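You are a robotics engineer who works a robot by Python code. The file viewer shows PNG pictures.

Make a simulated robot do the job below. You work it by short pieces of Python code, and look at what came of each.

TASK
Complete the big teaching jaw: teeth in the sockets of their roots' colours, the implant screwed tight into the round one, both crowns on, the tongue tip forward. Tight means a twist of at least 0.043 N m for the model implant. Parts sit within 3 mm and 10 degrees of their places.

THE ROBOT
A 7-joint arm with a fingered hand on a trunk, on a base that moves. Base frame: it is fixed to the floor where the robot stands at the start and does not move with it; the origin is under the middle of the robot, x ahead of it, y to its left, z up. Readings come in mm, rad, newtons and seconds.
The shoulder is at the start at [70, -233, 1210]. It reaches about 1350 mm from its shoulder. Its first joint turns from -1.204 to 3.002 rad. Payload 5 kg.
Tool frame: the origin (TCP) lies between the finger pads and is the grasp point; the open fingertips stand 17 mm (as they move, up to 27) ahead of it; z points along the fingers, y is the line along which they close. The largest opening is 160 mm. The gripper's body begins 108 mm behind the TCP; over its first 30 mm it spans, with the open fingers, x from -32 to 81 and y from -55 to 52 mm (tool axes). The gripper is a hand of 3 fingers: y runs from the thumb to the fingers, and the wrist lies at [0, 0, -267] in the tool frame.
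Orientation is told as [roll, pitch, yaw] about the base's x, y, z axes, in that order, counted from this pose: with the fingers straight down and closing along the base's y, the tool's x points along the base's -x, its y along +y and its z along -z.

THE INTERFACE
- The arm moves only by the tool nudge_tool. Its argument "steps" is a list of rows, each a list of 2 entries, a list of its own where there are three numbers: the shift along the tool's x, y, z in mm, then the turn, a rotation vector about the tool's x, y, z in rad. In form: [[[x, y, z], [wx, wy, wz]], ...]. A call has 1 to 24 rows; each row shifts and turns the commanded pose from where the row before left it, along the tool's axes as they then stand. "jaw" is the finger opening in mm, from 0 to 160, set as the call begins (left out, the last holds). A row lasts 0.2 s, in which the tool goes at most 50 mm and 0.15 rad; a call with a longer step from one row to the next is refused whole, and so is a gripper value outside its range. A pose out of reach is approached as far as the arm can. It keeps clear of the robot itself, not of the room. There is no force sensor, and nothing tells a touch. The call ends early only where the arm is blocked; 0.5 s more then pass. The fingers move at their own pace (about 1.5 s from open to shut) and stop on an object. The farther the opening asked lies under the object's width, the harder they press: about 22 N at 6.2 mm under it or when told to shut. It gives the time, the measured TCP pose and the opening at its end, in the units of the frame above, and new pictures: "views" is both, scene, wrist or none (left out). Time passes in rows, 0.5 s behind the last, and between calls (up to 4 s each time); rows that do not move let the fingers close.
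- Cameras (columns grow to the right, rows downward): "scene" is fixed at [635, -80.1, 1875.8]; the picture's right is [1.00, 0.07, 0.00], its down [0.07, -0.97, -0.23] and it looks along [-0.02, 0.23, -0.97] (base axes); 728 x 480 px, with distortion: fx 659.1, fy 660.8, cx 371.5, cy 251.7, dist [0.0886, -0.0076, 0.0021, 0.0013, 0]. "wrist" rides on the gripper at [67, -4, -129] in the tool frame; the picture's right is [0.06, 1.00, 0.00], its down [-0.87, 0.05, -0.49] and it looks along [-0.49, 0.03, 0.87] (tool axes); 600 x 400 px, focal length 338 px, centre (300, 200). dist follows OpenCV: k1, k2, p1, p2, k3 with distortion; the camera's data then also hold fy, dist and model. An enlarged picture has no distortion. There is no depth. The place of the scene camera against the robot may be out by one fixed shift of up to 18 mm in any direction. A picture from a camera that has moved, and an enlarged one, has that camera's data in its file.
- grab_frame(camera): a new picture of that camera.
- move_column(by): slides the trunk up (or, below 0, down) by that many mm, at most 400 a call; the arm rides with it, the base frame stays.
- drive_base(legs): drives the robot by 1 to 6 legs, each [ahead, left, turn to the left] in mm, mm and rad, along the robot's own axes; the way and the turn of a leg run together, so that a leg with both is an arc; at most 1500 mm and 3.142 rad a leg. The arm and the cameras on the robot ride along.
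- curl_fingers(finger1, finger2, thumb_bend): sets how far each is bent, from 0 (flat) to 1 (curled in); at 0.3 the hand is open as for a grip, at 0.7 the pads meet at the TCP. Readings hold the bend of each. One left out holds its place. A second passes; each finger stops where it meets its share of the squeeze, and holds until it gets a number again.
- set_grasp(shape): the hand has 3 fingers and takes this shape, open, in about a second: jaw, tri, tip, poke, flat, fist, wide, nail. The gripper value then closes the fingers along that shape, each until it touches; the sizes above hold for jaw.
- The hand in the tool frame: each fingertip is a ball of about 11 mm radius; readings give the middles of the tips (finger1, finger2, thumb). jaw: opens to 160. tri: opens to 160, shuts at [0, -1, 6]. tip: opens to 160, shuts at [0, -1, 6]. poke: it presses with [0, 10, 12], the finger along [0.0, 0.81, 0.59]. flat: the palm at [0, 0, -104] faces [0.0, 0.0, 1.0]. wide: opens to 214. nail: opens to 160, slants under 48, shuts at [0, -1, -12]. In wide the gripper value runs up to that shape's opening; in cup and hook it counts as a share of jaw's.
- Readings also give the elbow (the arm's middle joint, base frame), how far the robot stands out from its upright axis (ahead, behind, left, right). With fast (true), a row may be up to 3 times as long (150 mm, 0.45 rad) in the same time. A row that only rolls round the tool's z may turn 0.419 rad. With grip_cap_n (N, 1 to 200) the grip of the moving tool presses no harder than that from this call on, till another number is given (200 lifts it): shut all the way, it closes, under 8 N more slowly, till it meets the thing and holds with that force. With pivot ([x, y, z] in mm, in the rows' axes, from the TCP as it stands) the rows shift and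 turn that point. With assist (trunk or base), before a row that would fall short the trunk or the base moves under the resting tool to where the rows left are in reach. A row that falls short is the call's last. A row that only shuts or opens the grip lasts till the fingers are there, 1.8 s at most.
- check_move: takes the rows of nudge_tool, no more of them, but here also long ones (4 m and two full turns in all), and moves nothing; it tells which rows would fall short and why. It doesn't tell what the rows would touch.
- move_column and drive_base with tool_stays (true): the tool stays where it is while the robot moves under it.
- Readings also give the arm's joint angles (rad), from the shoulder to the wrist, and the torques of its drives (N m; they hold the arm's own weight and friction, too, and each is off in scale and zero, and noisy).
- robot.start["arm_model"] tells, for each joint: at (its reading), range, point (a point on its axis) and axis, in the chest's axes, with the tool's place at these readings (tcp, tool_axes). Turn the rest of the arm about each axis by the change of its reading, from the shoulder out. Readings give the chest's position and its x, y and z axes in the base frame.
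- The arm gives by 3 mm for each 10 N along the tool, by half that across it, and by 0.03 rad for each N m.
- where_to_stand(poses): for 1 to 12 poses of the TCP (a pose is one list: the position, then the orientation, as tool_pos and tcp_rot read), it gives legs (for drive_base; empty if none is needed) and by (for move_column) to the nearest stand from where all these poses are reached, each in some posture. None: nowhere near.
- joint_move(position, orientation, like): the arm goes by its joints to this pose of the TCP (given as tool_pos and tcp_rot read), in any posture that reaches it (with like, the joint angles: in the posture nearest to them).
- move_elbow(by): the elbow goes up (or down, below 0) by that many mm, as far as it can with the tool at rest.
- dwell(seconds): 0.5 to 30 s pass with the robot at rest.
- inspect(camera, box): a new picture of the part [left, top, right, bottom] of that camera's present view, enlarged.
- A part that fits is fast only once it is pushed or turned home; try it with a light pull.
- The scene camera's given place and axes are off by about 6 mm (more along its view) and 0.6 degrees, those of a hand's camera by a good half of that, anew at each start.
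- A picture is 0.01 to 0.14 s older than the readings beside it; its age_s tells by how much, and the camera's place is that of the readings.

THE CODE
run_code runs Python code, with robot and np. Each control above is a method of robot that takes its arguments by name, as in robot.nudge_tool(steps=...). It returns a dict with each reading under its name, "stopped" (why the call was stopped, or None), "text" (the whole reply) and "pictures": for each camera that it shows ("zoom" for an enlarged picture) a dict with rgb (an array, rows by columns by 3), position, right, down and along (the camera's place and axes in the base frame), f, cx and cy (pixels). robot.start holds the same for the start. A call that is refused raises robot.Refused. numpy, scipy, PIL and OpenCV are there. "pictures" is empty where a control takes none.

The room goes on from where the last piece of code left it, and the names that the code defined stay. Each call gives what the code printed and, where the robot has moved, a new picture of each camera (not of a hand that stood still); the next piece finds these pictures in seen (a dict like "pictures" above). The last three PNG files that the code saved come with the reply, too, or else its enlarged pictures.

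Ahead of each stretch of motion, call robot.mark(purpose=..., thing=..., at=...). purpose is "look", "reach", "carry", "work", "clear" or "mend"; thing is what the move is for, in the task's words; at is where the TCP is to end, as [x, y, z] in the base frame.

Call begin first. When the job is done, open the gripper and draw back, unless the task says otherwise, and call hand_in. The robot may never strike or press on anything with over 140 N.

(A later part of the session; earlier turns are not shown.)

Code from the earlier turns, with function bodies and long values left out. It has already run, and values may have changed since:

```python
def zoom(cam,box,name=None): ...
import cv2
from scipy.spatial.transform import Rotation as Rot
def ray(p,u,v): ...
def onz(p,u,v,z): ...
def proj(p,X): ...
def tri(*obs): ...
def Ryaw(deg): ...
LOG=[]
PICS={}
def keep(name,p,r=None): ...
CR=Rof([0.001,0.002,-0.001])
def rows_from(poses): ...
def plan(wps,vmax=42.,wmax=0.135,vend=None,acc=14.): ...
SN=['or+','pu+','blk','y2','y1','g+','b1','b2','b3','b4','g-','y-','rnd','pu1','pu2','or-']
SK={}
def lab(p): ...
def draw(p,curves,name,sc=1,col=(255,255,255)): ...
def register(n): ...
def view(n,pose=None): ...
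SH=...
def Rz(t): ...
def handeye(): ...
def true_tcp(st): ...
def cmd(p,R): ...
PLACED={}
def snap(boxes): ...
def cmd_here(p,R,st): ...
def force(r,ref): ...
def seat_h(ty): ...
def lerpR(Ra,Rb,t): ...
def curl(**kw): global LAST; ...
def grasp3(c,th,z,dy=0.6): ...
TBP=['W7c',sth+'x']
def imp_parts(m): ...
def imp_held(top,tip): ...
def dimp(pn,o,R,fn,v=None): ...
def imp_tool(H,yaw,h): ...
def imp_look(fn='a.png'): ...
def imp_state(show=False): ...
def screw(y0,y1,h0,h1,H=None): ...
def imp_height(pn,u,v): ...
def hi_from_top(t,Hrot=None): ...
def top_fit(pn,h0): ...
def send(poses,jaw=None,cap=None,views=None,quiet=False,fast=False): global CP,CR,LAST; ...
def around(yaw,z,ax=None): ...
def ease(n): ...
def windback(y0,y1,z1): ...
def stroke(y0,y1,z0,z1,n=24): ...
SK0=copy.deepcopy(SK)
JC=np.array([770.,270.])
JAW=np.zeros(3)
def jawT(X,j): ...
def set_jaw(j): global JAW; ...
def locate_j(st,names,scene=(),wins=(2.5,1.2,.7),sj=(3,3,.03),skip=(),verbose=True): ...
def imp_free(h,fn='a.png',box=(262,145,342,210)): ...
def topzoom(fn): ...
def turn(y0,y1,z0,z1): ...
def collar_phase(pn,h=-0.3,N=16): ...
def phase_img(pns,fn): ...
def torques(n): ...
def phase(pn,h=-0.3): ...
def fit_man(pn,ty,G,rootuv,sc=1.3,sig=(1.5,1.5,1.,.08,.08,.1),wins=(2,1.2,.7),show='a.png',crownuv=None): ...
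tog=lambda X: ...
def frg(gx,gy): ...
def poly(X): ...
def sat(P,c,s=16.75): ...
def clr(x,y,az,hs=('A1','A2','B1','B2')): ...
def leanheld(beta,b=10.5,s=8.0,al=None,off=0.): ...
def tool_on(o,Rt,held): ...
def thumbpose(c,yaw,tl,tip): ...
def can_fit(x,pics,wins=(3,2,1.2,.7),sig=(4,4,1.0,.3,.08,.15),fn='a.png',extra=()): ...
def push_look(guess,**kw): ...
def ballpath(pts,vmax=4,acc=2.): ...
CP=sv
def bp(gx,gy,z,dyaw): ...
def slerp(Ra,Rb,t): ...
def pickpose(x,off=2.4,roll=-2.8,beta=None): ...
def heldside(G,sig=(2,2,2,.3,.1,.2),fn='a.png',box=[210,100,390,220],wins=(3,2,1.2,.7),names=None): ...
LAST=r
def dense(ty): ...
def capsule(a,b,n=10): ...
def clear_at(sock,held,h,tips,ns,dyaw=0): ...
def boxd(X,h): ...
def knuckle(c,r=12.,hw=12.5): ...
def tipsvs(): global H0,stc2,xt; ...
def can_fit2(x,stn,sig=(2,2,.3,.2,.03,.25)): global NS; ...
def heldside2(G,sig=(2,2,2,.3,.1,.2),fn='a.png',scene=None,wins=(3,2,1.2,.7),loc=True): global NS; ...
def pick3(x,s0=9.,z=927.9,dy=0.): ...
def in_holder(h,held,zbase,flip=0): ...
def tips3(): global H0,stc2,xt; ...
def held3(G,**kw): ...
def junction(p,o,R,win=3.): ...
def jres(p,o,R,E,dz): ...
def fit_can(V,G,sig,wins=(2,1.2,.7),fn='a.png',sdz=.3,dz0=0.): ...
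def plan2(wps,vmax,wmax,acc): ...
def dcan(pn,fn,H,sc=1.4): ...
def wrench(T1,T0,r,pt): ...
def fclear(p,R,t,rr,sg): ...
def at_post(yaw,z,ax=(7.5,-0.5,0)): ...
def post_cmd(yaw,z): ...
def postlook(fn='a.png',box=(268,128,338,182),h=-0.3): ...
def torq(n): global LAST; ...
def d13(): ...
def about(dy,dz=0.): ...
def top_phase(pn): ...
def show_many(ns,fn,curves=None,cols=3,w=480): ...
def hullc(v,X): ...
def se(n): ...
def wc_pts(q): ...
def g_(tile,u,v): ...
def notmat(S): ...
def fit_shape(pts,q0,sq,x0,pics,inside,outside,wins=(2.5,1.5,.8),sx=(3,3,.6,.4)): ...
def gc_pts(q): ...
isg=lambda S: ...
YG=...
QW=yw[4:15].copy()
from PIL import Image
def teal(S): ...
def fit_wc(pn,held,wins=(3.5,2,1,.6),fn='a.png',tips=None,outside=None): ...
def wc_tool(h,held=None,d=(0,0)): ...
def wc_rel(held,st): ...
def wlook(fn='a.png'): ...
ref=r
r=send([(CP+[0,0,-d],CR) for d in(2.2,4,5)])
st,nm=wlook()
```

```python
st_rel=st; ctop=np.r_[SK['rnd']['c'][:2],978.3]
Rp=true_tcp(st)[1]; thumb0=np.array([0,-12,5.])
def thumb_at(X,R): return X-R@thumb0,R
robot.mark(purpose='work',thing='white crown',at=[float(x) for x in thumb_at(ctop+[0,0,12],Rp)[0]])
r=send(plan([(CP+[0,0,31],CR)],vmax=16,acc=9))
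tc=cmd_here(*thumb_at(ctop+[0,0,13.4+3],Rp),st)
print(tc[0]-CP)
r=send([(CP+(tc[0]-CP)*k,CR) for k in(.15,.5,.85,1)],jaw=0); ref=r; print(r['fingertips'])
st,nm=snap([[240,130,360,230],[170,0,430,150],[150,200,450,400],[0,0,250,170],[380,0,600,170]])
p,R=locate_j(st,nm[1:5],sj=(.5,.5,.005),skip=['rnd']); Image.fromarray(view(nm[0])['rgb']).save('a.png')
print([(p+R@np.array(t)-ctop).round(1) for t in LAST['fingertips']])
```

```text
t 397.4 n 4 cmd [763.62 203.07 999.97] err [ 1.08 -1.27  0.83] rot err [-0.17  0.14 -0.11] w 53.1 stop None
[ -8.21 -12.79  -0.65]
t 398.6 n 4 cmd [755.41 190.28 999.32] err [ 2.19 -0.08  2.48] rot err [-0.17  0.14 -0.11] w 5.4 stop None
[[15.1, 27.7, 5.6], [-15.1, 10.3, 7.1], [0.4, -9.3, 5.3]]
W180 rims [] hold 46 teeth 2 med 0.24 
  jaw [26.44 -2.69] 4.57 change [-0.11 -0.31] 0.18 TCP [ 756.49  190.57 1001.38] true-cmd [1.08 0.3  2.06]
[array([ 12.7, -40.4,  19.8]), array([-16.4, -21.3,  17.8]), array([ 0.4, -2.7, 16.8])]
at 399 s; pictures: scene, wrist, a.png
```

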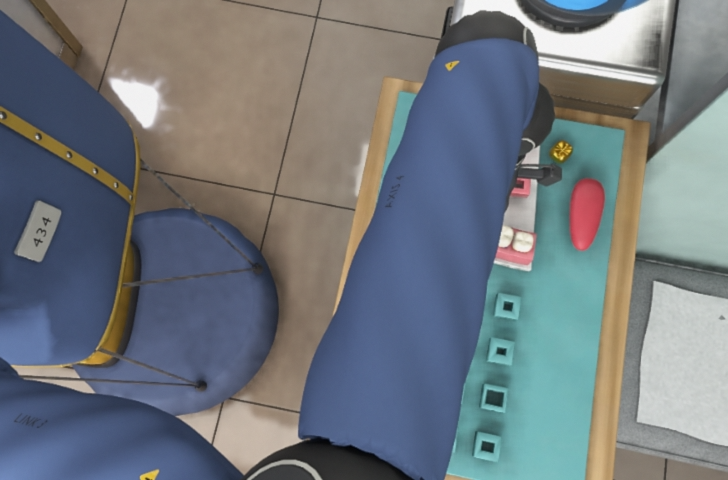

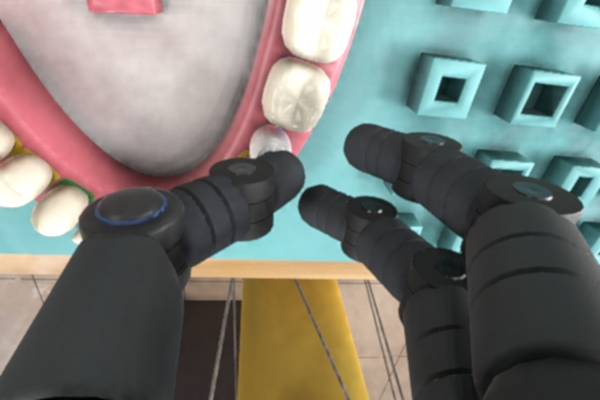

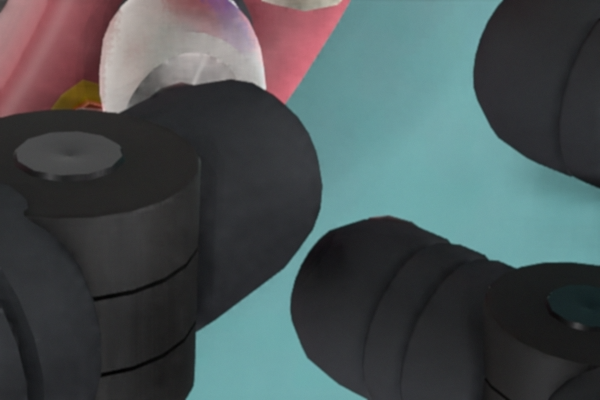

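```python
r=send([(CP+[0,1.8,-1.5],CR),(CP+[0,2.4,-4],CR),(CP+[0,2.4,-6.5],CR),(CP+[0,2.4,-8.5],CR),(CP+[0,2.4,-10],CR)]); print('force',force(r,ref),r['fingertips'])
st,nm=snap([[240,130,360,230],[170,0,430,150],[150,200,450,400],[0,0,250,170],[380,0,600,170]])
p,R=locate_j(st,nm[1:5],sj=(.5,.5,.005),skip=['rnd']); Image.fromarray(view(nm[0])['rgb']).save('a.png')
print([(p+R@np.array(t)-ctop).round(1) for t in LAST['fingertips']])
```

```text
t 400.1 n 5 cmd [755.41 192.68 989.32] err [0.49 0.52 6.78] rot err [ 0.16 -0.05 -0.24] w 0.2 stop None
force [ 0.43  2.35 10.69] [[15.5, 9.7, 7.1], [-15.5, 7.6, 6.4], [0.2, -5.8, 4.3]]
W181 rims [] hold 42 teeth 2 med 0.23 
  jaw [26.22 -2.62] 4.63 change [-0.22  0.07] 0.06 TCP [756.37 194.24 996.82] true-cmd [0.96 1.56 7.51]
[array([ 14. , -19. ,  11.8]), array([-16.7, -14.8,  13.5]), array([-0.1, -2.3, 13.7])]
at 400 s; pictures: scene, wrist, a.png
```

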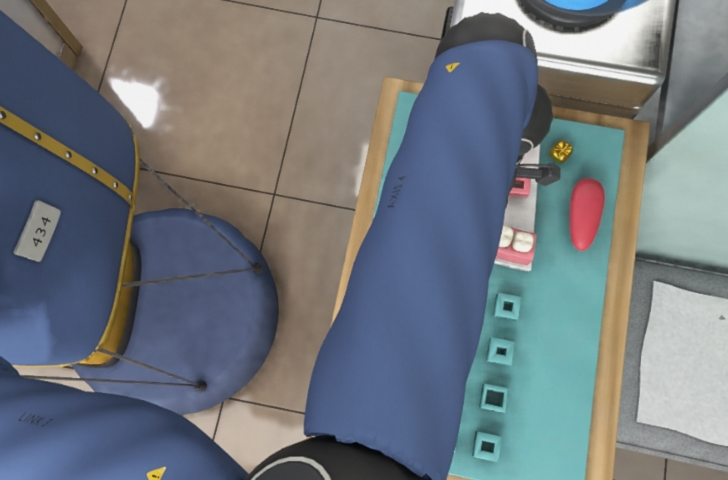

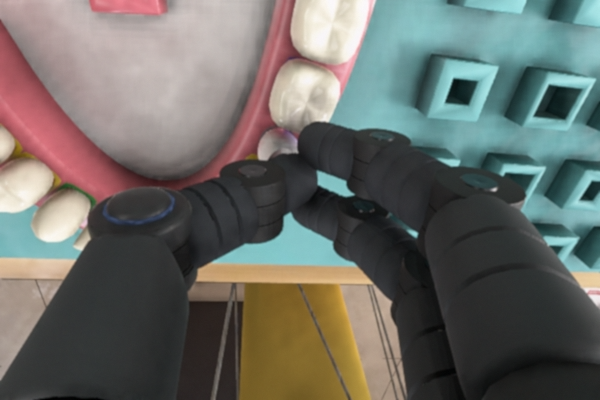

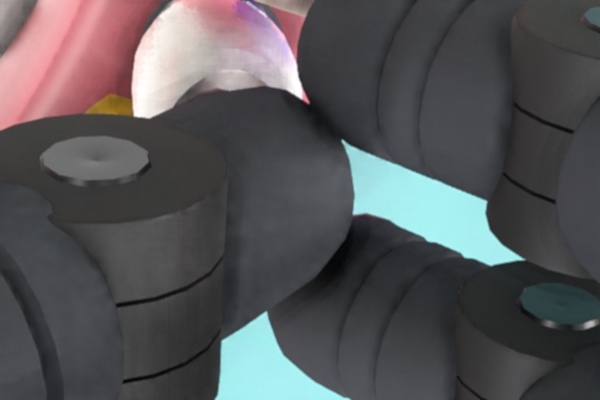

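```python
r=send([(CP+[0,0,-1.8],CR),(CP+[0,0,-3.5],CR)]); print('force',force(r,ref),r['fingertips'])
st,nm=snap([[240,130,360,230],[170,0,430,150],[150,200,450,400],[0,0,250,170],[380,0,600,170]])
p,R=locate_j(st,nm[1:5],sj=(.5,.5,.005),skip=['rnd']); Image.fromarray(view(nm[0])['rgb']).save('a.png')
print([(p+R@np.array(t)-ctop).round(1) for t in LAST['fingertips']])
```

```text
t 401.3 n 2 cmd [755.41 192.68 985.82] err [-0.11  1.52  8.58] rot err [ 0.11  0.12 -0.12] w 0.2 stop None
force [ 0.26  1.86 13.04] [[14.8, 7.1, 4.7], [-15.1, 6.5, 6.5], [0.0, -2.0, 1.1]]
W182 rims [] hold 41 teeth 2 med 0.2 
  jaw [26.03 -2.81] 4.7 change [-0.19 -0.18] 0.07 TCP [756.03 193.84 994.1 ] true-cmd [0.62 1.16 8.28]
[array([ 13.3, -16.5,  11.2]), array([-16.6, -14.1,  10.6]), array([-0.7, -6.2, 14.5])]
at 401 s; pictures: scene, wrist, a.png
```

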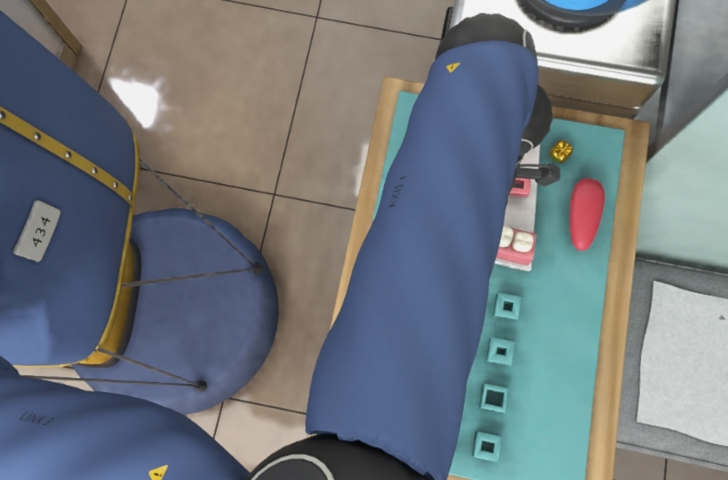

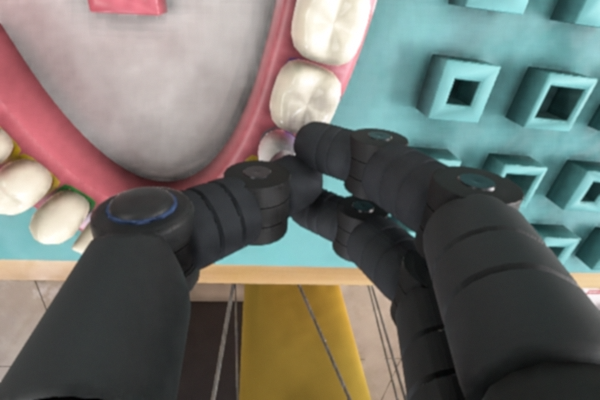

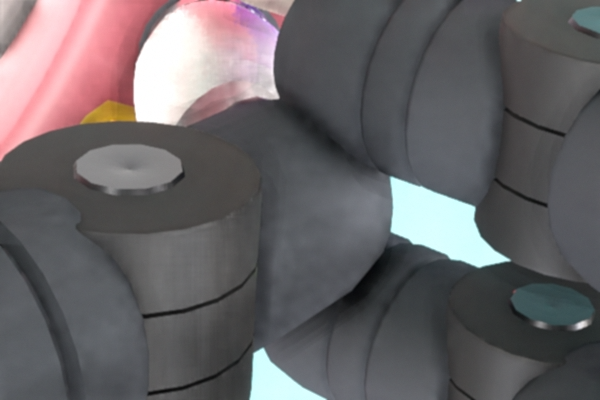

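```python
robot.mark(purpose='clear',thing='white crown',at=[float(x) for x in CP+[0,0,34]])
r=send(plan([(CP+[0,0,34],CR)],vmax=16,acc=8)); print(r['fingertips'])
st,nm=snap([[220,80,340,170],[170,0,430,150],[150,200,450,400],[0,0,250,170],[380,0,600,170]])
p,R=locate_j(st,nm[1:5],sj=(1,1,.01),skip=['rnd']); v=view(nm[0])
X=wc_pts(QW)@Rz(SK['rnd']['th']).T+np.r_[SK['rnd']['c'][:2],955.3]
draw(v,[hullc(v,X)],'a.png',1.3,col=(255,255,0))
```

```text
t 402.5 n 5 cmd [ 755.41  192.68 1019.82] err [ 0.89 -1.48  1.28] rot err [ 0.    0.13 -0.12] w 0.2 stop None
[[14.8, 7.1, 4.7], [-15.1, 6.5, 6.5], [-0.3, -1.6, 2.2]]
W183 rims [] hold 63 teeth 4 med 0.22 
  jaw [26.54 -3.13] 4.39 change [ 0.52 -0.32] -0.31 TCP [ 756.11  191.7  1020.97] true-cmd [ 0.7  -0.98  1.15]
at 403 s; pictures: scene, wrist, a.png
```

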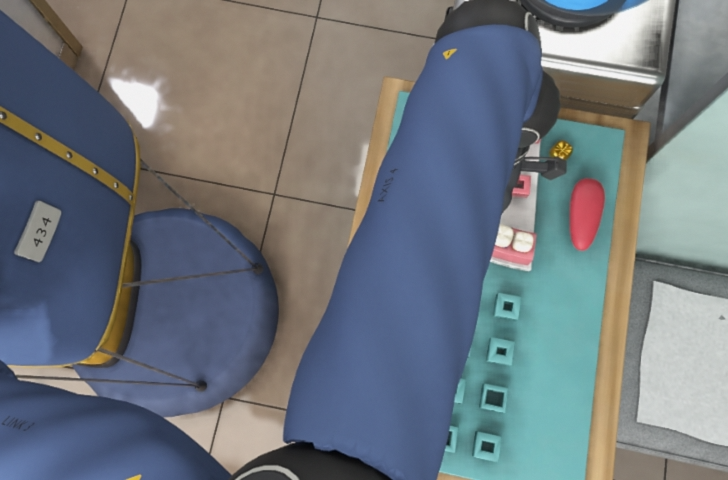

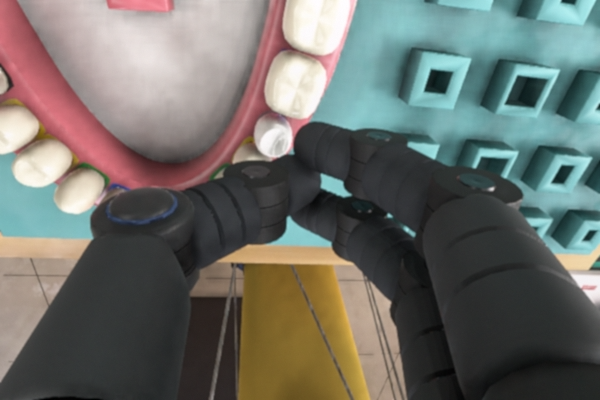

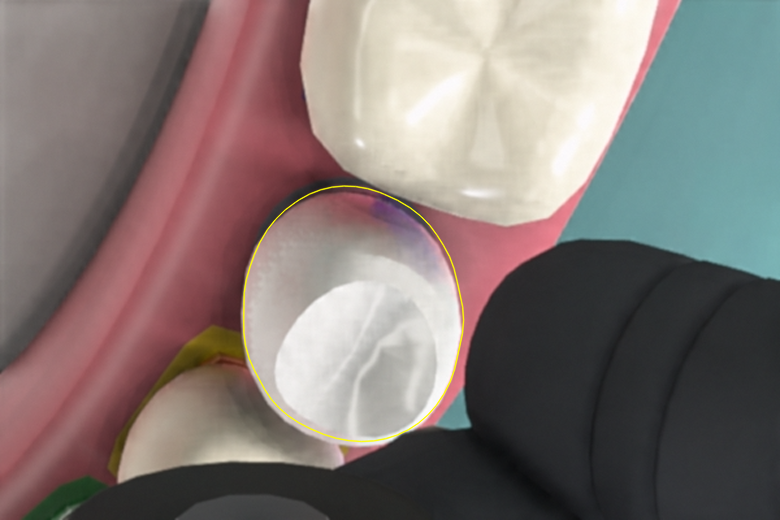

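```python
print([n for n in PICS if n[0] in 'ST'])
print(JC,JAW,{n:(SK[n]['c'].round(1).tolist(),round(np.degrees(SK[n]['th']),1)) for n in SN})
blk0=np.array([813,272,940.])
c=[]
for n in PICS:
    try: v=view(n)
    except Exception as e: continue
    if (blk0-v['position'])@v['along']<40: continue
    uv=proj(v,blk0+[12,0,0])[0]; H_,W_=v['rgb'].shape[:2]; ppm=v['f']/((blk0-v['position'])@v['along'])
    m=22*ppm
    if m<uv[0]<W_-m and m<uv[1]<H_-m: c.append((n,round(ppm,1),v['position'].round().tolist()))
print(c)
```

```text
['S0', 'Sa', 'Sb', 'Sc', 'Sd', 'Se', 'Sf', 'Sg', 'Sh', 'Si', 'Sk', 'Sl', 'Sm', 'Sn', 'So', 'Sp', 'Sq', 'S1_', 'Sr', 'Ss', 'St', 'Su', 'Sv']
[770. 270.] [26.54 -3.13  0.08] {'or+': ([856.7, 361.2, 952.8], np.float64(3.6)), 'pu+': ([824.7, 357.6, 952.8], np.float64(9.4)), 'blk': ([791.3, 350.1, 952.8], np.float64(16.4)), 'y2': ([764.4, 340.3, 952.8], np.float64(23.9)), 'y1': ([743.9, 329.4, 952.8], np.float64(32.2)), 'g+': ([725.9, 315.7, 952.8], np.float64(43.4)), 'b1': ([712.9, 300.0, 952.8], np.float64(58.1)), 'b2': ([705.5, 282.9, 952.8], np.float64(76.5)), 'b3': ([704.6, 264.4, 952.8], np.float64(97.6)), 'b4': ([710.0, 246.6, 952.8], np.float64(115.8)), 'g-': ([721.2, 229.6, 952.8], np.float64(130.6)), 'y-': ([737.6, 214.1, 952.8], np.float64(141.8)), 'rnd': ([756.8, 201.1, 952.8], np.float64(149.9)), 'pu1': ([782.5, 188.6, 952.8], np.float64(157.4)), 'pu2': ([814.9, 177.6, 952.8], np.float64(164.6)), 'or-': ([846.3, 170.6, 952.8], np.float64(170.3))}
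[('W1', np.float64(0.7), [505.0, 408.0, 1346.0]), ('W1a', np.float64(1.4), [505.0, 408.0, 1346.0]), ('W2', np.float64(0.9), [595.0, 123.0, 1241.0]), ('W2a', np.float64(1.7), [595.0, 123.0, 1241.0]), ('W2c', np.float64(2.6), [595.0, 123.0, 1241.0]), ('S0', np.float64(0.7), [640.0, -78.0, 1881.0]), ('Z1', np.float64(1.6), [640.0, -78.0, 1881.0]), ('Sc', np.float64(2.0), [640.0, -78.0, 1881.0]), ('W0', np.float64(0.6), [415.0, 257.0, 1345.0]), ('W0b', np.float64(1.5), [415.0, 257.0, 1345.0]), ('W68x', np.float64(6.6), [879.0, 159.0, 1139.0]), ('W99c', np.float64(3.0), [688.0, 146.0, 1103.0]), ('W100c', np.float64(2.7), [688.0, 146.0, 1134.0]), ('Si', np.float64(1.7), [640.0, -78.0, 1881.0]), ('W110c', np.float64(3.1), [739.0, 130.0, 1102.0]), ('W111c', np.float64(3.1), [737.0, 131.0, 1101.0]), ('Wx', np.float64(2.0), [734.0, 130.0, 1099.0]), ('Sk', np.float64(1.8), [640.0, -78.0, 1881.0]), ('Sm', np.float64(1.8), [640.0, -78.0, 1881.0]), ('Sn', np.float64(0.7), [640.0, -78.0, 1881.0]), ('So', np.float64(1.0), [640.0, -78.0, 1881.0]), ('W156d', np.float64(1.6), [750.0, -250.0, 928.0]), ('W156e', np.float64(2.0), [750.0, -250.0, 928.0]), ('W157a', np.float64(1.8), [753.0, -251.0, 906.0]), ('W158a', np.float64(1.8), [753.0, -251.0, 906.0])]
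at 403 s; pictures: none, as the robot has not moved
```

```python
for n in ['W68x','W2c','Sm','W156d','W156e','W156f','W156b','W157a','W110c','Sc','Si']: print(n,PICS[n]['rgb'].shape,view(n)['position'].round())
show_many(['W68x','W2c','W110c','W156e'],'a.png',cols=2,w=720)
show_many(['W156f','W156b','W157a','W156d'],'b.png',cols=2,w=720)
show_many(['Sc','Si','Sm','Sk'],'c.png',cols=2,w=720)
print(TBP)
```

```text
W68x (400, 600, 3) [ 879.  159. 1139.]
W2c (400, 600, 3) [ 595.  123. 1241.]
Sm (479, 728, 3) [ 640.  -78. 1881.]
W156d (400, 600, 3) [ 750. -250.  928.]
W156e (400, 600, 3) [ 750. -250.  928.]
W156f (400, 600, 3) [ 750. -250.  928.]
W156b (400, 600, 3) [ 750. -250.  928.]
W157a (400, 600, 3) [ 753. -251.  906.]
W110c (400, 600, 3) [ 739.  130. 1102.]
Sc (479, 728, 3) [ 640.  -78. 1881.]
Si (479, 728, 3) [ 640.  -78. 1881.]
['W7c', 'W68x']
at 403 s; pictures: a.png, b.png, c.png
```

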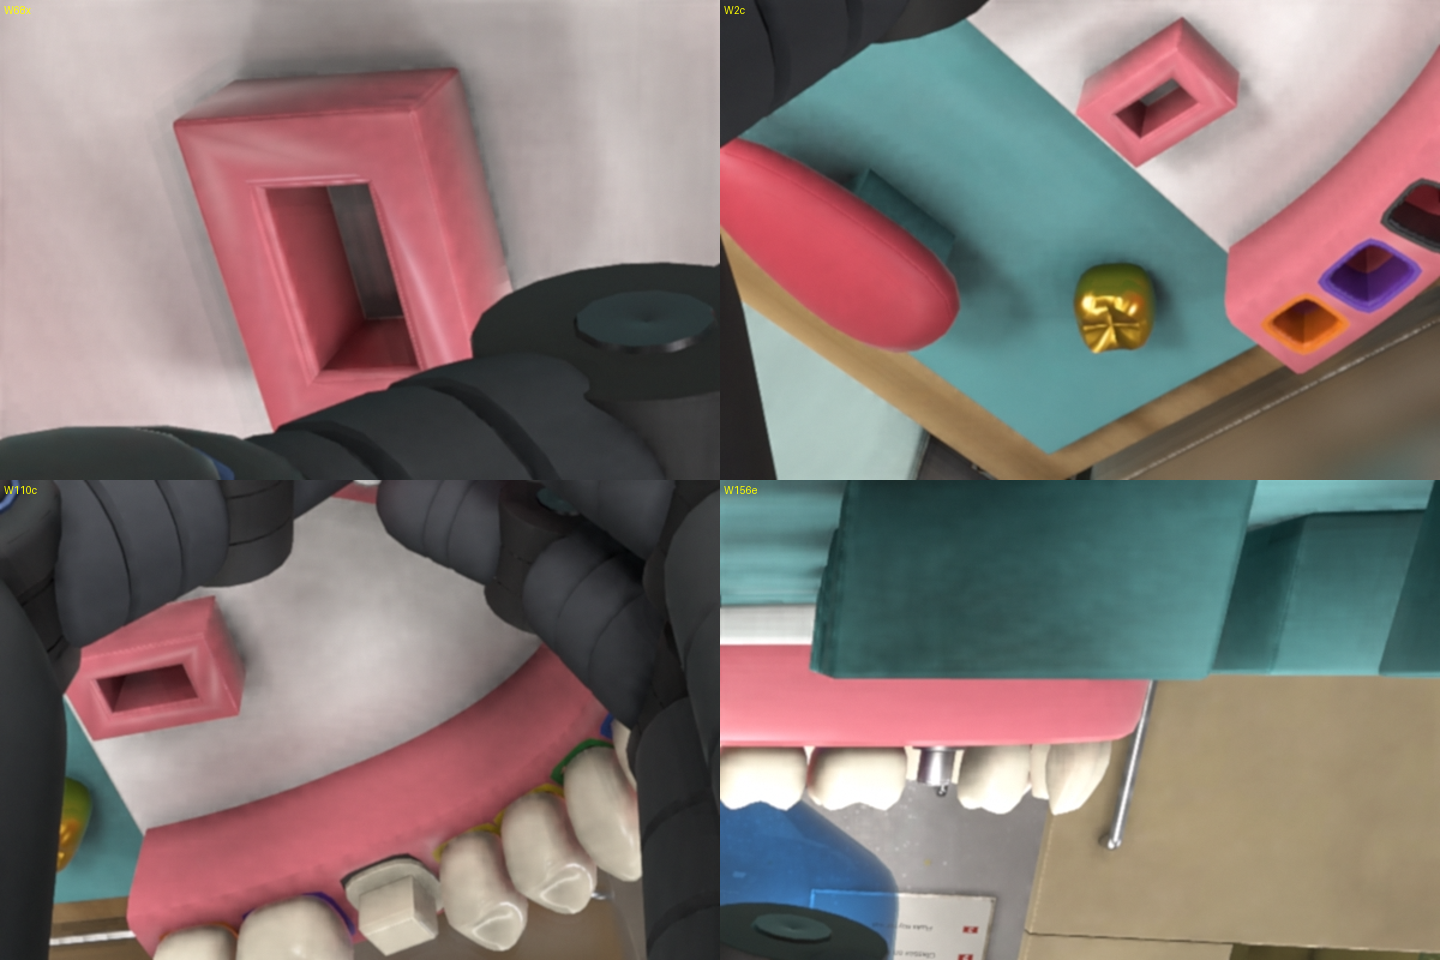

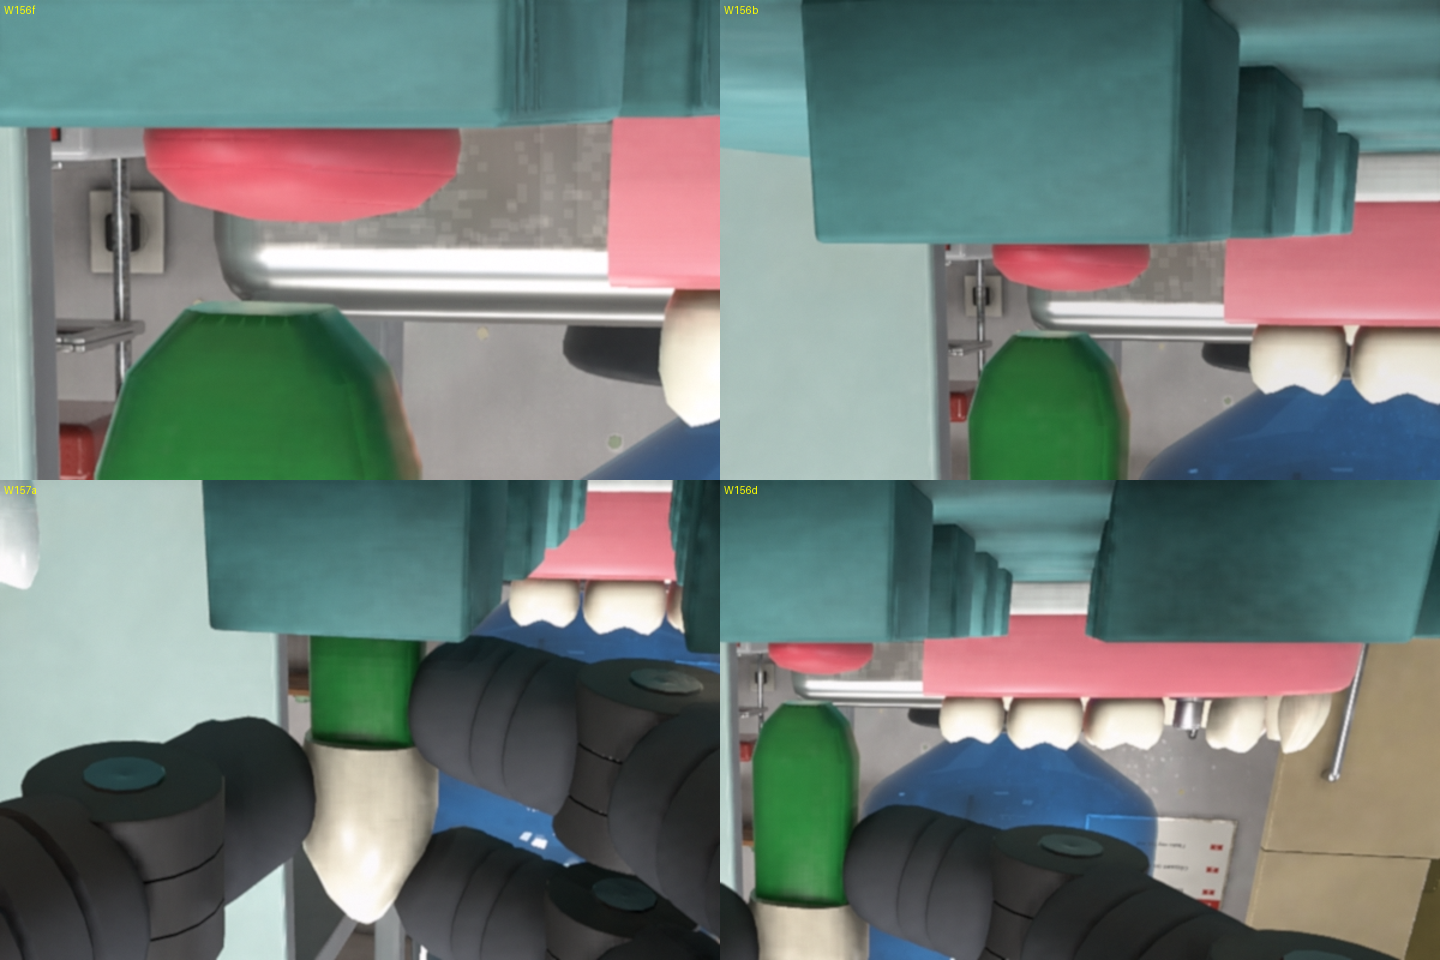

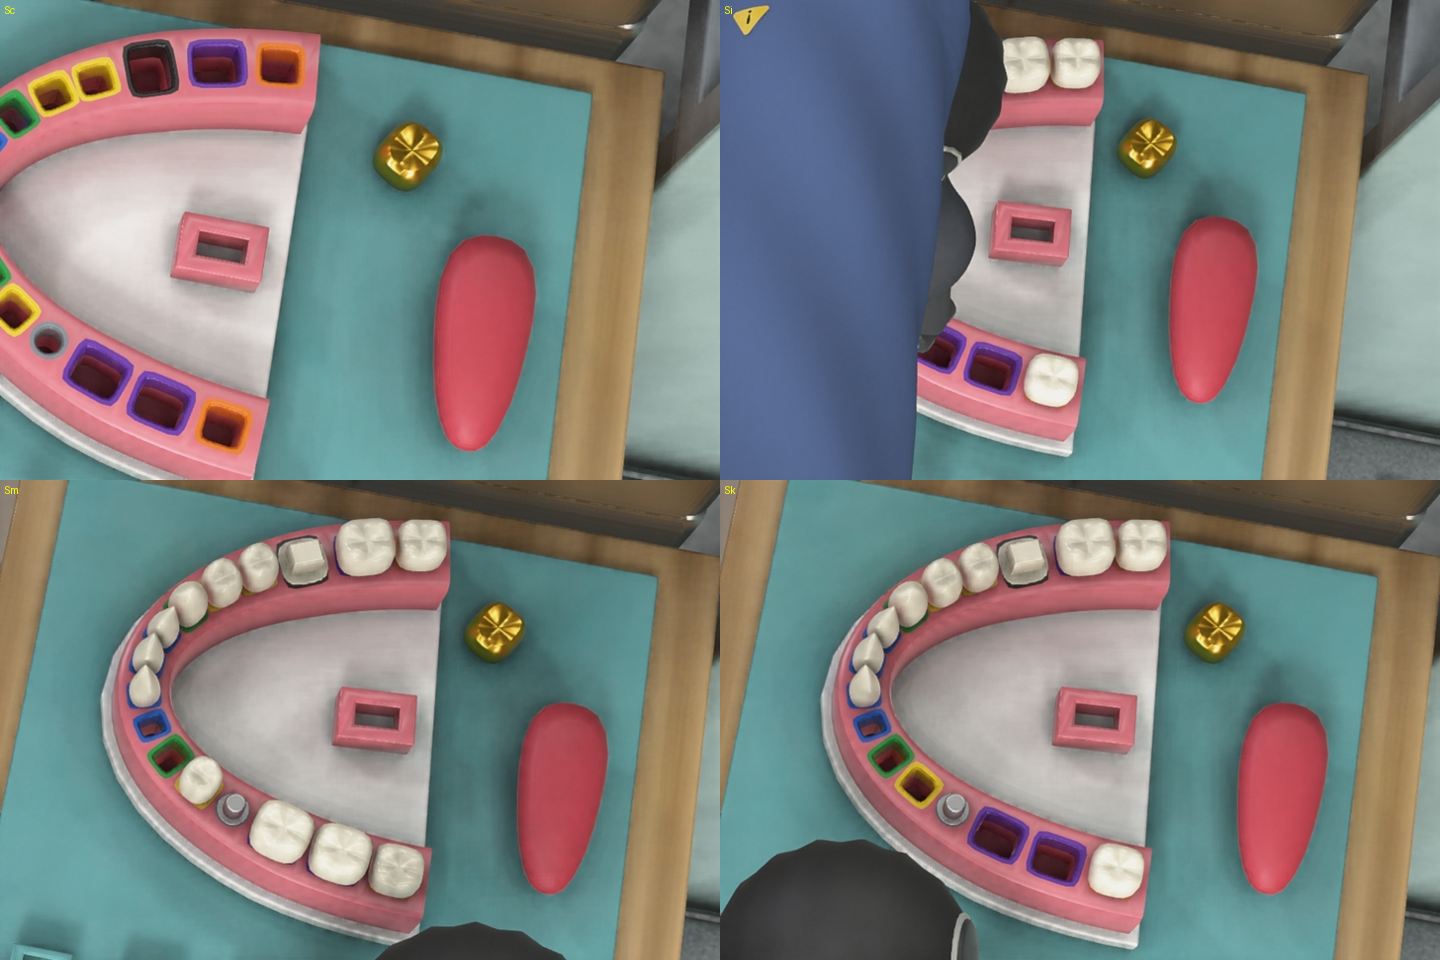

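```python
a=view('W68x'); b=view('W2c'); sc=view('Sc')
A=lambda u,v:(a,(u+.5)/1.2-.5,(v+.5)/1.2-.5); B=lambda u,v:(b,(u-720+.5)/1.2-.5,(v+.5)/1.2-.5); C=lambda u,v:(sc,u*728/720,v*479/480)
print('rear+y',tri(A(174,124),B(1137,167),C(268,226)))
print('rear-y',tri(A(415,113),B(1078,120),C(259,286)))
print('rear-y base',tri(A(458,68),B(1085,80)))
print('front-y',tri(B(1180,52),C(171,274)),'front+y',tri(B(1238,104),C(182,213)))
print('slot rear+y',tri(A(264,186),B(1135,137),C(248,241)),'slot rear-y',tri(A(370,182),B(1115,118)))
print('slot front+y',tri(A(320,370),B(1198,99),C(199,232)),'slot front-y',tri(A(420,368),B(1176,79)))
print('gum rear inner base',tri(B(1229,249),C(304,133)),'top',tri(B(1227,312),C(316,88)),'outer top',tri(B(1298,374),C(320,35)))
f=view('W156f'); F=lambda u,v:(f,(u+.5)/1.2-.5,(v+.5)/1.2-.5)
def ony(p,u,v,y):
    o,d=ray(p,u,v); return o+d*(y-o[1])/d[1]
print('tongue top',ony(*F(300,222),235),'left',ony(*F(145,140),245),'right',ony(*F(461,140),245), 'gum',ony(*F(610,287),152))
g=view('W156b'); G=lambda u,v:(g,(u-720+.5)/1.2-.5,(v+.5)/1.2-.5)
print('plate',ony(*G(1400,200),152),ony(*G(1400,154),152))
print([ (lambda X:X.round(1))(onz(*C(u,v),938)) for u,v in[(488,236),(468,450),(436,300),(535,295),(455,243),(525,250)]])
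```

```text
rear+y (array([835.27, 278.63, 937.76]), [0.3, 0.4, 0.6])
rear-y (array([831.24, 248.46, 939.87]), [0.4, 1.9, 1.8])
rear-y base (array([831.72, 249.1 , 920.84]), [0.0, 0.0])
front-y (array([785.48, 251.07, 943.82]), [2.4, 2.4]) front+y (array([791.29, 283.02, 938.53]), [0.1, 0.1])
slot rear+y (array([825.68, 270.15, 937.99]), [0.6, 1.0, 0.6]) slot rear-y (array([823.91, 258.5 , 938.06]), [0.7, 0.7])
slot front+y (array([800.47, 274.24, 936.56]), [0.6, 0.6, 0.1]) slot front-y (array([798.43, 262.18, 937.34]), [0.6, 0.6])
gum rear inner base (array([857.22, 338.82, 918.43]), [0.1, 0.1]) top (array([858.6 , 347.31, 944.7 ]), [4.8, 4.8]) outer top (array([857.41, 376.91, 952.47]), [0.7, 0.7])
tongue top [944.53 235.   948.23] left [979.81 245.   934.73] right [917.72 245.   934.56] gum [862.85 152.   952.85]
plate [816.32 152.   920.66] [817.42 152.   909.54]
[array([946.7, 281.4, 938. ]), array([935.7, 170.2, 938. ]), array([920.2, 246. , 938. ]), array([970., 252., 938.]), array([929.9, 276.6, 938. ]), array([965.3, 275.3, 938. ])]
at 403 s; pictures: none, as the robot has not moved
```

```python
o_,R_=handeye(); wv=dict(position=o_,right=R_[:,0],down=R_[:,1],along=R_[:,2],f=338.,cx=299.5,cy=199.5)
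def onxp(u,v,x):
    o,d=ray(wv,u,v); return (o+d*(x-o[0])/d[0]).round(1)
for x in(12,14,16): print('thumb y-25.5',x,onxp(201.5,167.5,x),onxp(81,209,x))
for x in(25,27,29): print('f1 y42',x,onxp(465,144,x),onxp(570,197,x))
for x in(-5,-3,-1): print('f2 y27',x,onxp(410,210,x),onxp(478,272,x))
for x in(25,27,29): print('f1 y7',x,onxp(377,135,x),onxp(477,182,x))
for x in(12,14,16): print('thumb y-2',x,onxp(255,172,x),onxp(135,206,x))
print(YG, SH['pu'] if 'pu' in SH else SH.keys())
```

```text
thumb y-25.5 12 [ 12.  -37.3 -16.1] [ 12.  -63.3 -48. ]
thumb y-25.5 14 [ 14.  -36.1 -20.4] [ 14.  -61.2 -51. ]
thumb y-25.5 16 [ 16.  -34.9 -24.7] [ 16.  -59.  -54.1]
f1 y42 25 [ 25.   59.5 -11.3] [ 25.   71.3 -50.4]
f1 y42 27 [ 27.   56.2 -17.2] [ 27.   67.5 -54.4]
f1 y42 29 [ 29.   53.  -23.1] [ 29.   63.7 -58.3]
f2 y27 -5 [ -5.   45.8 -10.4] [ -5.   57.  -47.6]
f2 y27 -3 [ -3.   44.3 -13.9] [ -3.   55.2 -49.9]
f2 y27 -1 [ -1.   42.9 -17.3] [ -1.   53.4 -52.3]
f1 y7 25 [25.  27.5 -6.6] [ 25.   48.6 -43.9]
f1 y7 27 [ 27.   25.8 -12.8] [ 27.   45.9 -48.2]
f1 y7 29 [ 29.   24.2 -18.9] [ 29.   43.2 -52.5]
thumb y-2 12 [ 12.  -17.6 -17.5] [ 12.  -49.5 -45. ]
thumb y-2 14 [ 14.  -17.1 -21.8] [ 14.  -47.9 -48.2]
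thumb y-2 16 [ 16.  -16.6 -26. ] [ 16.  -46.2 -51.4]
[911.7  329.8  908.98   0.89  14.09  15.51  16.16  15.96  15.59  14.85   0.9    3.25  12.9   16.32   3.52   0.22   0.19  -0.19   0.24  -0.32  -0.56   0.13
  -0.21] {'z0': np.float64(938.0462585516378), 'H': np.float64(19.12847109903953), 'a': array([13.07, 14.81, 15.73, 15.94, 16.13, 15.85, 14.74]), 'b': array([13.17, 13.77, 14.89, 14.97, 14.91, 14.5 , 13.16]), 'n': np.float64(3.2367095748069348)}
at 403 s; pictures: none, as the robot has not moved
```

```python
from scipy.interpolate import CubicSpline
from scipy.spatial import cKDTree
_C=np.array([SK0[n]['c'][:2] for n in SN]); _s=np.r_[0,np.cumsum(np.linalg.norm(np.diff(_C,axis=0),axis=1))]; _f=CubicSpline(_s,_C,bc_type='natural')
_t=np.arange(-20.5,_s[-1]+20.6,1.5); _P=_f(_t); _T=_f(_t,1); _T/=np.linalg.norm(_T,axis=1)[:,None]; _N=np.c_[-_T[:,1],_T[:,0]]
GUM0=np.concatenate([np.c_[_P+w*_N,np.full(len(_t),z)] for w in np.linspace(-19,19,20) for z in np.linspace(921,952.85,17)])
BC0=np.array([812.2,265.9,938.]); BTH0=np.radians(172.5)
BLK0=np.array([[x,y,z] for x in np.linspace(-22.25,22.25,24) for y in np.linspace(-15,15,16) for z in np.linspace(-17.3,0,10)])@Rz(BTH0).T+BC0
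TEETH0=[]
for n,v in PLACED.items():
    if v is not None and v[0] in SH: TEETH0.append(dense(v[0])@Rz(SK0[n]['th']).T+SK0[n]['c']+[0,0,seat_h(v[0])])
TEETH0.append(wc_pts(QW)+np.r_[SK0['rnd']['c'][:2],955.5]); TEETH0=np.concatenate(TEETH0)
# tongue outline from the scene zoom
L_=lab(PICS['Sc']); m=((L_[...,1]>38)).astype(np.uint8); m[:,:400]=0; m[:200]=0
cn=max(cv2.findContours(m,cv2.RETR_EXTERNAL,cv2.CHAIN_APPROX_NONE)[0],key=len)[:,0]
TO=np.array([onz(view('Sc'),u,v,936) for u,v in cn[::4]]); tc_=TO.mean(0)
TONG=np.concatenate([np.c_[tc_[:2]+(TO[:,:2]-tc_[:2])*np.cos(a),np.full(len(TO),936+12.3*np.sin(a))] for a in np.linspace(-1,1.5,16)])
GC=np.array([911.7,329.8,909.]); GTH=50.8
GOLD=gc_pts(YG[4:15])@Rz(np.radians(GTH)).T+GC
def hand_pts(yf,yt,yf2=None):
    out=[]
    for nm_,x,y in(('f1',15,yf),('f2',-15,yf if yf2 is None else yf2)):
        dip=[x,y+np.interp(y,[7,27,42,60],[18,16,14,8]),-15.5]; pip=[x,y+np.interp(y,[7,27,42,60],[38,28,25,17]),-52]
        out+=[(nm_,capsule([x,y,5.7],dip),11.25),(nm_,capsule(dip,pip),12),(nm_,knuckle(np.array(dip),11,11),0),(nm_,knuckle(np.array(pip),15,13),0)]
    y=-yt; dip=[0,-y-np.interp(y,[2,25,45],[16,12,7]),-17]; pip=[0,-y-np.interp(y,[2,25,45],[47,38,28]),-48]
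    out+=[('th',capsule([0,yt,5],dip),12.3),('th',capsule(dip,pip),13.5),('th',knuckle(np.array(dip),12.5,13),0),('th',knuckle(np.array(pip),18,15),0)]
    return out
def clearance(p,R,hp,obs):
    res={}
    for on,X in obs.items():
        T=cKDTree(X)
        res[on]=min((round(float(T.query(P_@R.T+p)[0].min()-rr),1),nm_) for nm_,P_,rr in hp)
    return res
for j in ([26.5,-3.1,.077],[10,-2,.06],[0,-1.5,.05],[0,0,0],[-5,0,0],[-12,0,0]):
    obs=dict(gum=jawT(GUM0,j),teeth=jawT(TEETH0,j),tongue=TONG)
    for yw in(50.8,230.8):
        print(j,yw,clearance(*grasp3(GC,yw,927.8),hand_pts(28,-29),obs))
obs=dict(gum=jawT(GUM0,JAW),teeth=jawT(TEETH0,JAW),tongue=TONG,gold=GOLD,block=jawT(BLK0,JAW))
bc=jawT(BC0,JAW)[0]; print(bc)
for yw in(176,196,215,230,267):
    R=Ryaw(yw); tip=bc+[22.25+11.25+3,-2,-3.5]; p=tip-R@[-15,7,5.7]; print(yw,p,clearance(p,R,hand_pts(7,-3),obs))
```

```text
[26.5, -3.1, 0.077] 50.8 {'gum': (-11.4, 'f1'), 'teeth': (-11.7, 'f1'), 'tongue': (7.2, 'th')}
[26.5, -3.1, 0.077] 230.8 {'gum': (-12.4, 'th'), 'teeth': (-12.3, 'th'), 'tongue': (0.7, 'f2')}
[10, -2, 0.06] 50.8 {'gum': (-8.9, 'f1'), 'teeth': (-3.2, 'f1'), 'tongue': (7.2, 'th')}
[10, -2, 0.06] 230.8 {'gum': (-2.5, 'th'), 'teeth': (-3.4, 'th'), 'tongue': (0.7, 'f2')}
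[0, -1.5, 0.05] 50.8 {'gum': (-0.5, 'f1'), 'teeth': (1.3, 'f1'), 'tongue': (7.2, 'th')}
[0, -1.5, 0.05] 230.8 {'gum': (5.1, 'th'), 'teeth': (1.8, 'th'), 'tongue': (0.7, 'f2')}
[0, 0, 0] 50.8 {'gum': (-4.1, 'f1'), 'teeth': (0.4, 'f1'), 'tongue': (7.2, 'th')}
[0, 0, 0] 230.8 {'gum': (1.6, 'th'), 'teeth': (0.8, 'th'), 'tongue': (0.7, 'f2')}
[-5, 0, 0] 50.8 {'gum': (0.7, 'f1'), 'teeth': (0.4, 'f1'), 'tongue': (7.2, 'th')}
[-5, 0, 0] 230.8 {'gum': (5.1, 'th'), 'teeth': (1.0, 'th'), 'tongue': (0.7, 'f2')}
[-12, 0, 0] 50.8 {'gum': (6.9, 'f1'), 'teeth': (5.4, 'f1'), 'tongue': (7.2, 'th')}
[-12, 0, 0] 230.8 {'gum': (6.1, 'th'), 'teeth': (2.8, 'th'), 'tongue': (0.7, 'f2')}
[838.93 266.01 938.  ]
176 [890.89 269.95 940.2 ] {'gum': (24.7, 'th'), 'teeth': (23.3, 'th'), 'tongue': (7.7, 'f1'), 'gold': (28.0, 'th'), 'block': (3.1, 'f2')}
196 [887.92 274.88 940.2 ] {'gum': (23.0, 'th'), 'teeth': (17.4, 'th'), 'tongue': (6.4, 'f1'), 'gold': (27.6, 'th'), 'block': (3.1, 'f2')}
215 [883.71 278.35 940.2 ] {'gum': (21.1, 'th'), 'teeth': (13.0, 'th'), 'tongue': (9.2, 'f1'), 'gold': (23.9, 'f1'), 'block': (3.1, 'f2')}
230 [879.71 280.   940.2 ] {'gum': (23.1, 'th'), 'teeth': (16.5, 'th'), 'tongue': (15.0, 'f1'), 'gold': (20.5, 'f1'), 'block': (1.2, 'th')}
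267 [869.23 279.36 940.2 ] {'gum': (38.6, 'f1'), 'teeth': (45.7, 'th'), 'tongue': (23.9, 'f2'), 'gold': (23.4, 'f1'), 'block': (-10.1, 'th')}
at 403 s; pictures: none, as the robot has not moved
```

```python
bth=BTH0+JAW[2]; ax=np.array([np.cos(bth),np.sin(bth),0]); Rb=Ryaw(np.degrees(bth)-90)
tipb=bc-ax*(22.25+12.3+4.5)+[0,0,-2]; pb=tipb-Rb@[0,-41.5,5]; print(pb,np.degrees(bth)-90,clearance(pb,Rb,hand_pts(41,-41.5),obs))
robot.mark(purpose='mend',thing='jaw',at=[float(x) for x in pb+ax*41.5])
tc=cmd(pb,Rb); A_=CP.copy()
w=[(np.r_[A_[:2]*.6+tc[0][:2]*.4,1021],lerpR(CR,tc[1],.45)),(np.r_[A_[:2]*.08+tc[0][:2]*.92,1002],lerpR(CR,tc[1],.93)),(tc[0]+[0,0,30],tc[1]),tc]
P=plan(w,vmax=40,acc=13,wmax=0.146); print(len(P))
print([min(v[0] for v in clearance(q[0]+[0,0,2],q[1],hand_pts(41,-41.5),obs).values()) for q in P])
print(robot.check_move(steps=rows_from(P))['text'][:200])
```

```text
[836.49 266.15 941.  ] 86.89052334388072 {'gum': (23.8, 'f1'), 'teeth': (26.4, 'f1'), 'tongue': (29.6, 'th'), 'gold': (46.6, 'th'), 'block': (4.5, 'th')}
15
[31.9, 34.5, 39.3, 39.4, 35.9, 34.4, 33.2, 32.4, 30.7, 30.1, 33.0, 37.7, 17.5, 4.7, 3.8]
every row is in reach
fingertips at the last pose, as now bent (base frame): [[829.0, 249.0, 935.0], [831.0, 279.0, 935.0], [839.0, 264.0, 938.0]]
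at 403 s; pictures: scene, wrist
```

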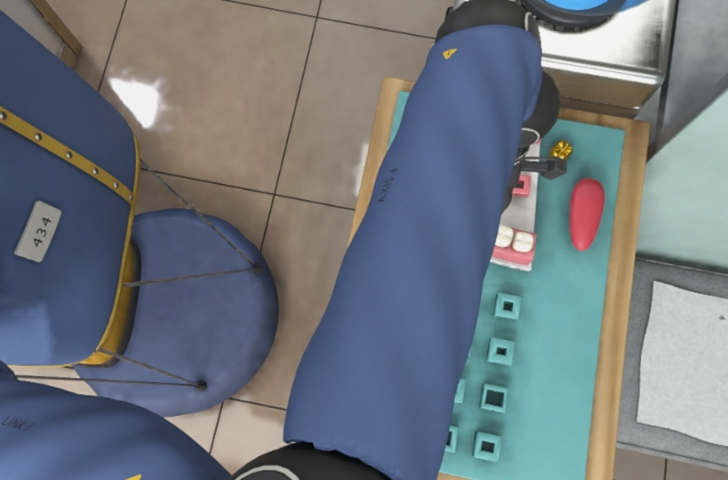

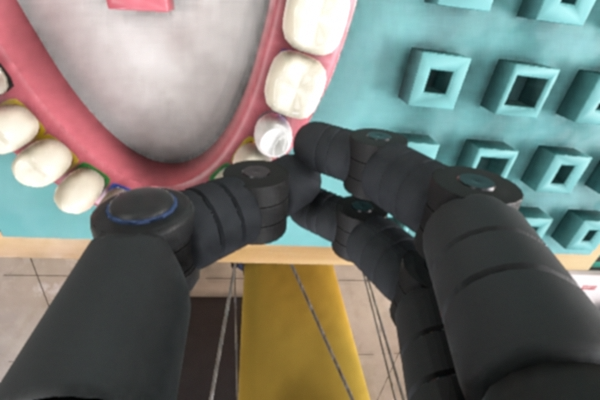

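```python
r=send(P,jaw=60); ref=r; print(r['fingertips'],r['joint angles'])
st,nm=snap([[170,0,430,150],[150,200,450,400],[0,0,250,170],[380,0,600,170],[220,120,380,230],[0,0,600,400]])
p,R=locate_j(st,nm[:4],sj=(1,1,.01),skip=['rnd'])
def blk_curves(j=None):
    j=JAW if j is None else j; rect=lambda a,b,z:jawT(np.array([[a,b,z],[a,-b,z],[-a,-b,z],[-a,b,z],[a,b,z]])@Rz(BTH0).T+BC0,j)
    return [rect(22.25,15,0),rect(22.25,15,-17.3),rect(13,6,0)]
draw(view(nm[4]),blk_curves(),'a.png',1.3,col=(255,255,0)); print([(p+R@np.array(t)).round(1) for t in LAST['fingertips']])
```

```text
t 406.0 n 15 cmd [835.7  265.25 938.97] err [ 0.2  -0.55  1.43] rot err [-0.05  0.14 -0.32] w 59.3 stop None
[[14.6, 40.1, 5.6], [-15.2, 39.8, 6.3], [0.0, -42.8, 4.9]] [2.002, 0.126, -1.981, 1.653, -1.185, 0.396, 0.002]
W184 rims [] hold 0 teeth 3 med 0.2 
  jaw [27.5  -2.73] 4.6 change [0.96 0.4 ] 0.21 TCP [836.28 265.54 940.4 ] true-cmd [0.58 0.29 1.43]
[array([795.4, 253.3, 935. ]), array([797.4, 283. , 934.3]), array([879. , 263.1, 935.3])]
at 406 s; pictures: scene, wrist, a.png
```

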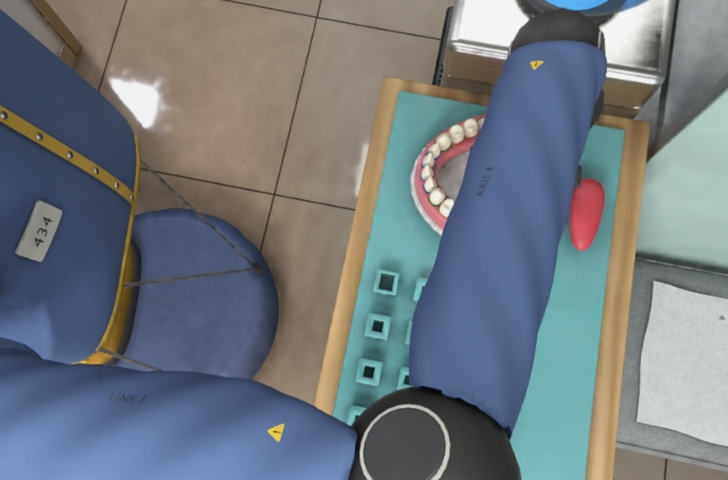

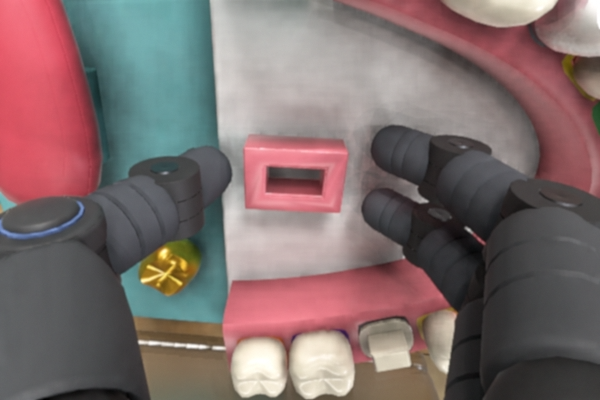

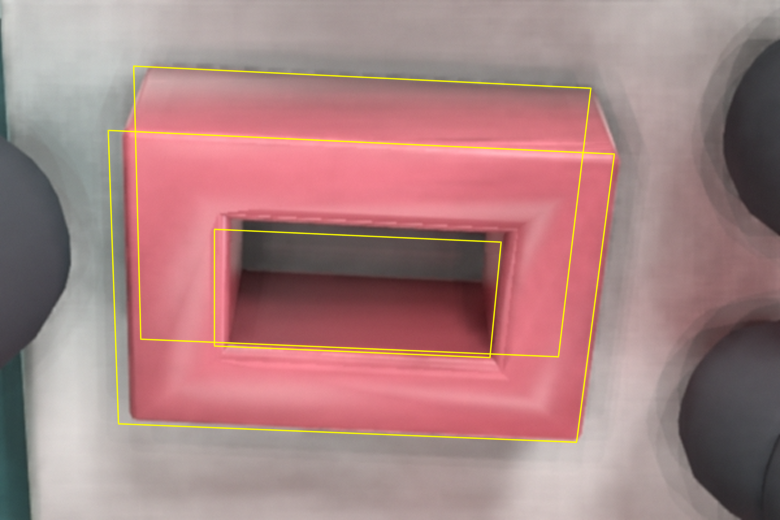

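```python
stB=st; JB=JAW.copy()
for k,b in zip('xy',[[0,30,180,210],[230,125,360,220]]): keep(st+k,zoom('wrist',b)); register(st+k)
r=send(plan([(CP+ax*43,CR)],vmax=9,acc=4)); print('force',force(r,ref),r['fingertips'])
set_jaw(JAW+np.r_[ax[:2]*37,0])
st,nm=snap([[170,0,430,150],[150,200,450,400],[0,0,250,170],[380,0,600,170],[220,120,380,230],[0,0,600,400]])
p,R=locate_j(st,nm[:4],sj=(3,3,.03),skip=['rnd'],wins=(3.5,2,1.2,.7))
draw(view(nm[4]),blk_curves(),'a.png',1.3,col=(255,255,0))
```

```text
t 407.8 n 7 cmd [792.77 267.58 938.97] err [ 3.43 -2.08  0.63] rot err [ 0.06  0.02 -0.43] w 59.0 stop None
force [10.32 -0.78  0.92] [[14.6, 40.1, 5.6], [-15.2, 39.8, 6.3], [0.4, -41.2, 5.1]]
W185 rims [] hold 0 teeth 4 med 0.27 
  jaw [-3.59 -0.67] 4.58 change [5.86 0.05] -0.02 TCP [796.65 266.57 939.96] true-cmd [ 3.89 -1.02  0.99]
at 408 s; pictures: scene, wrist, a.png
```

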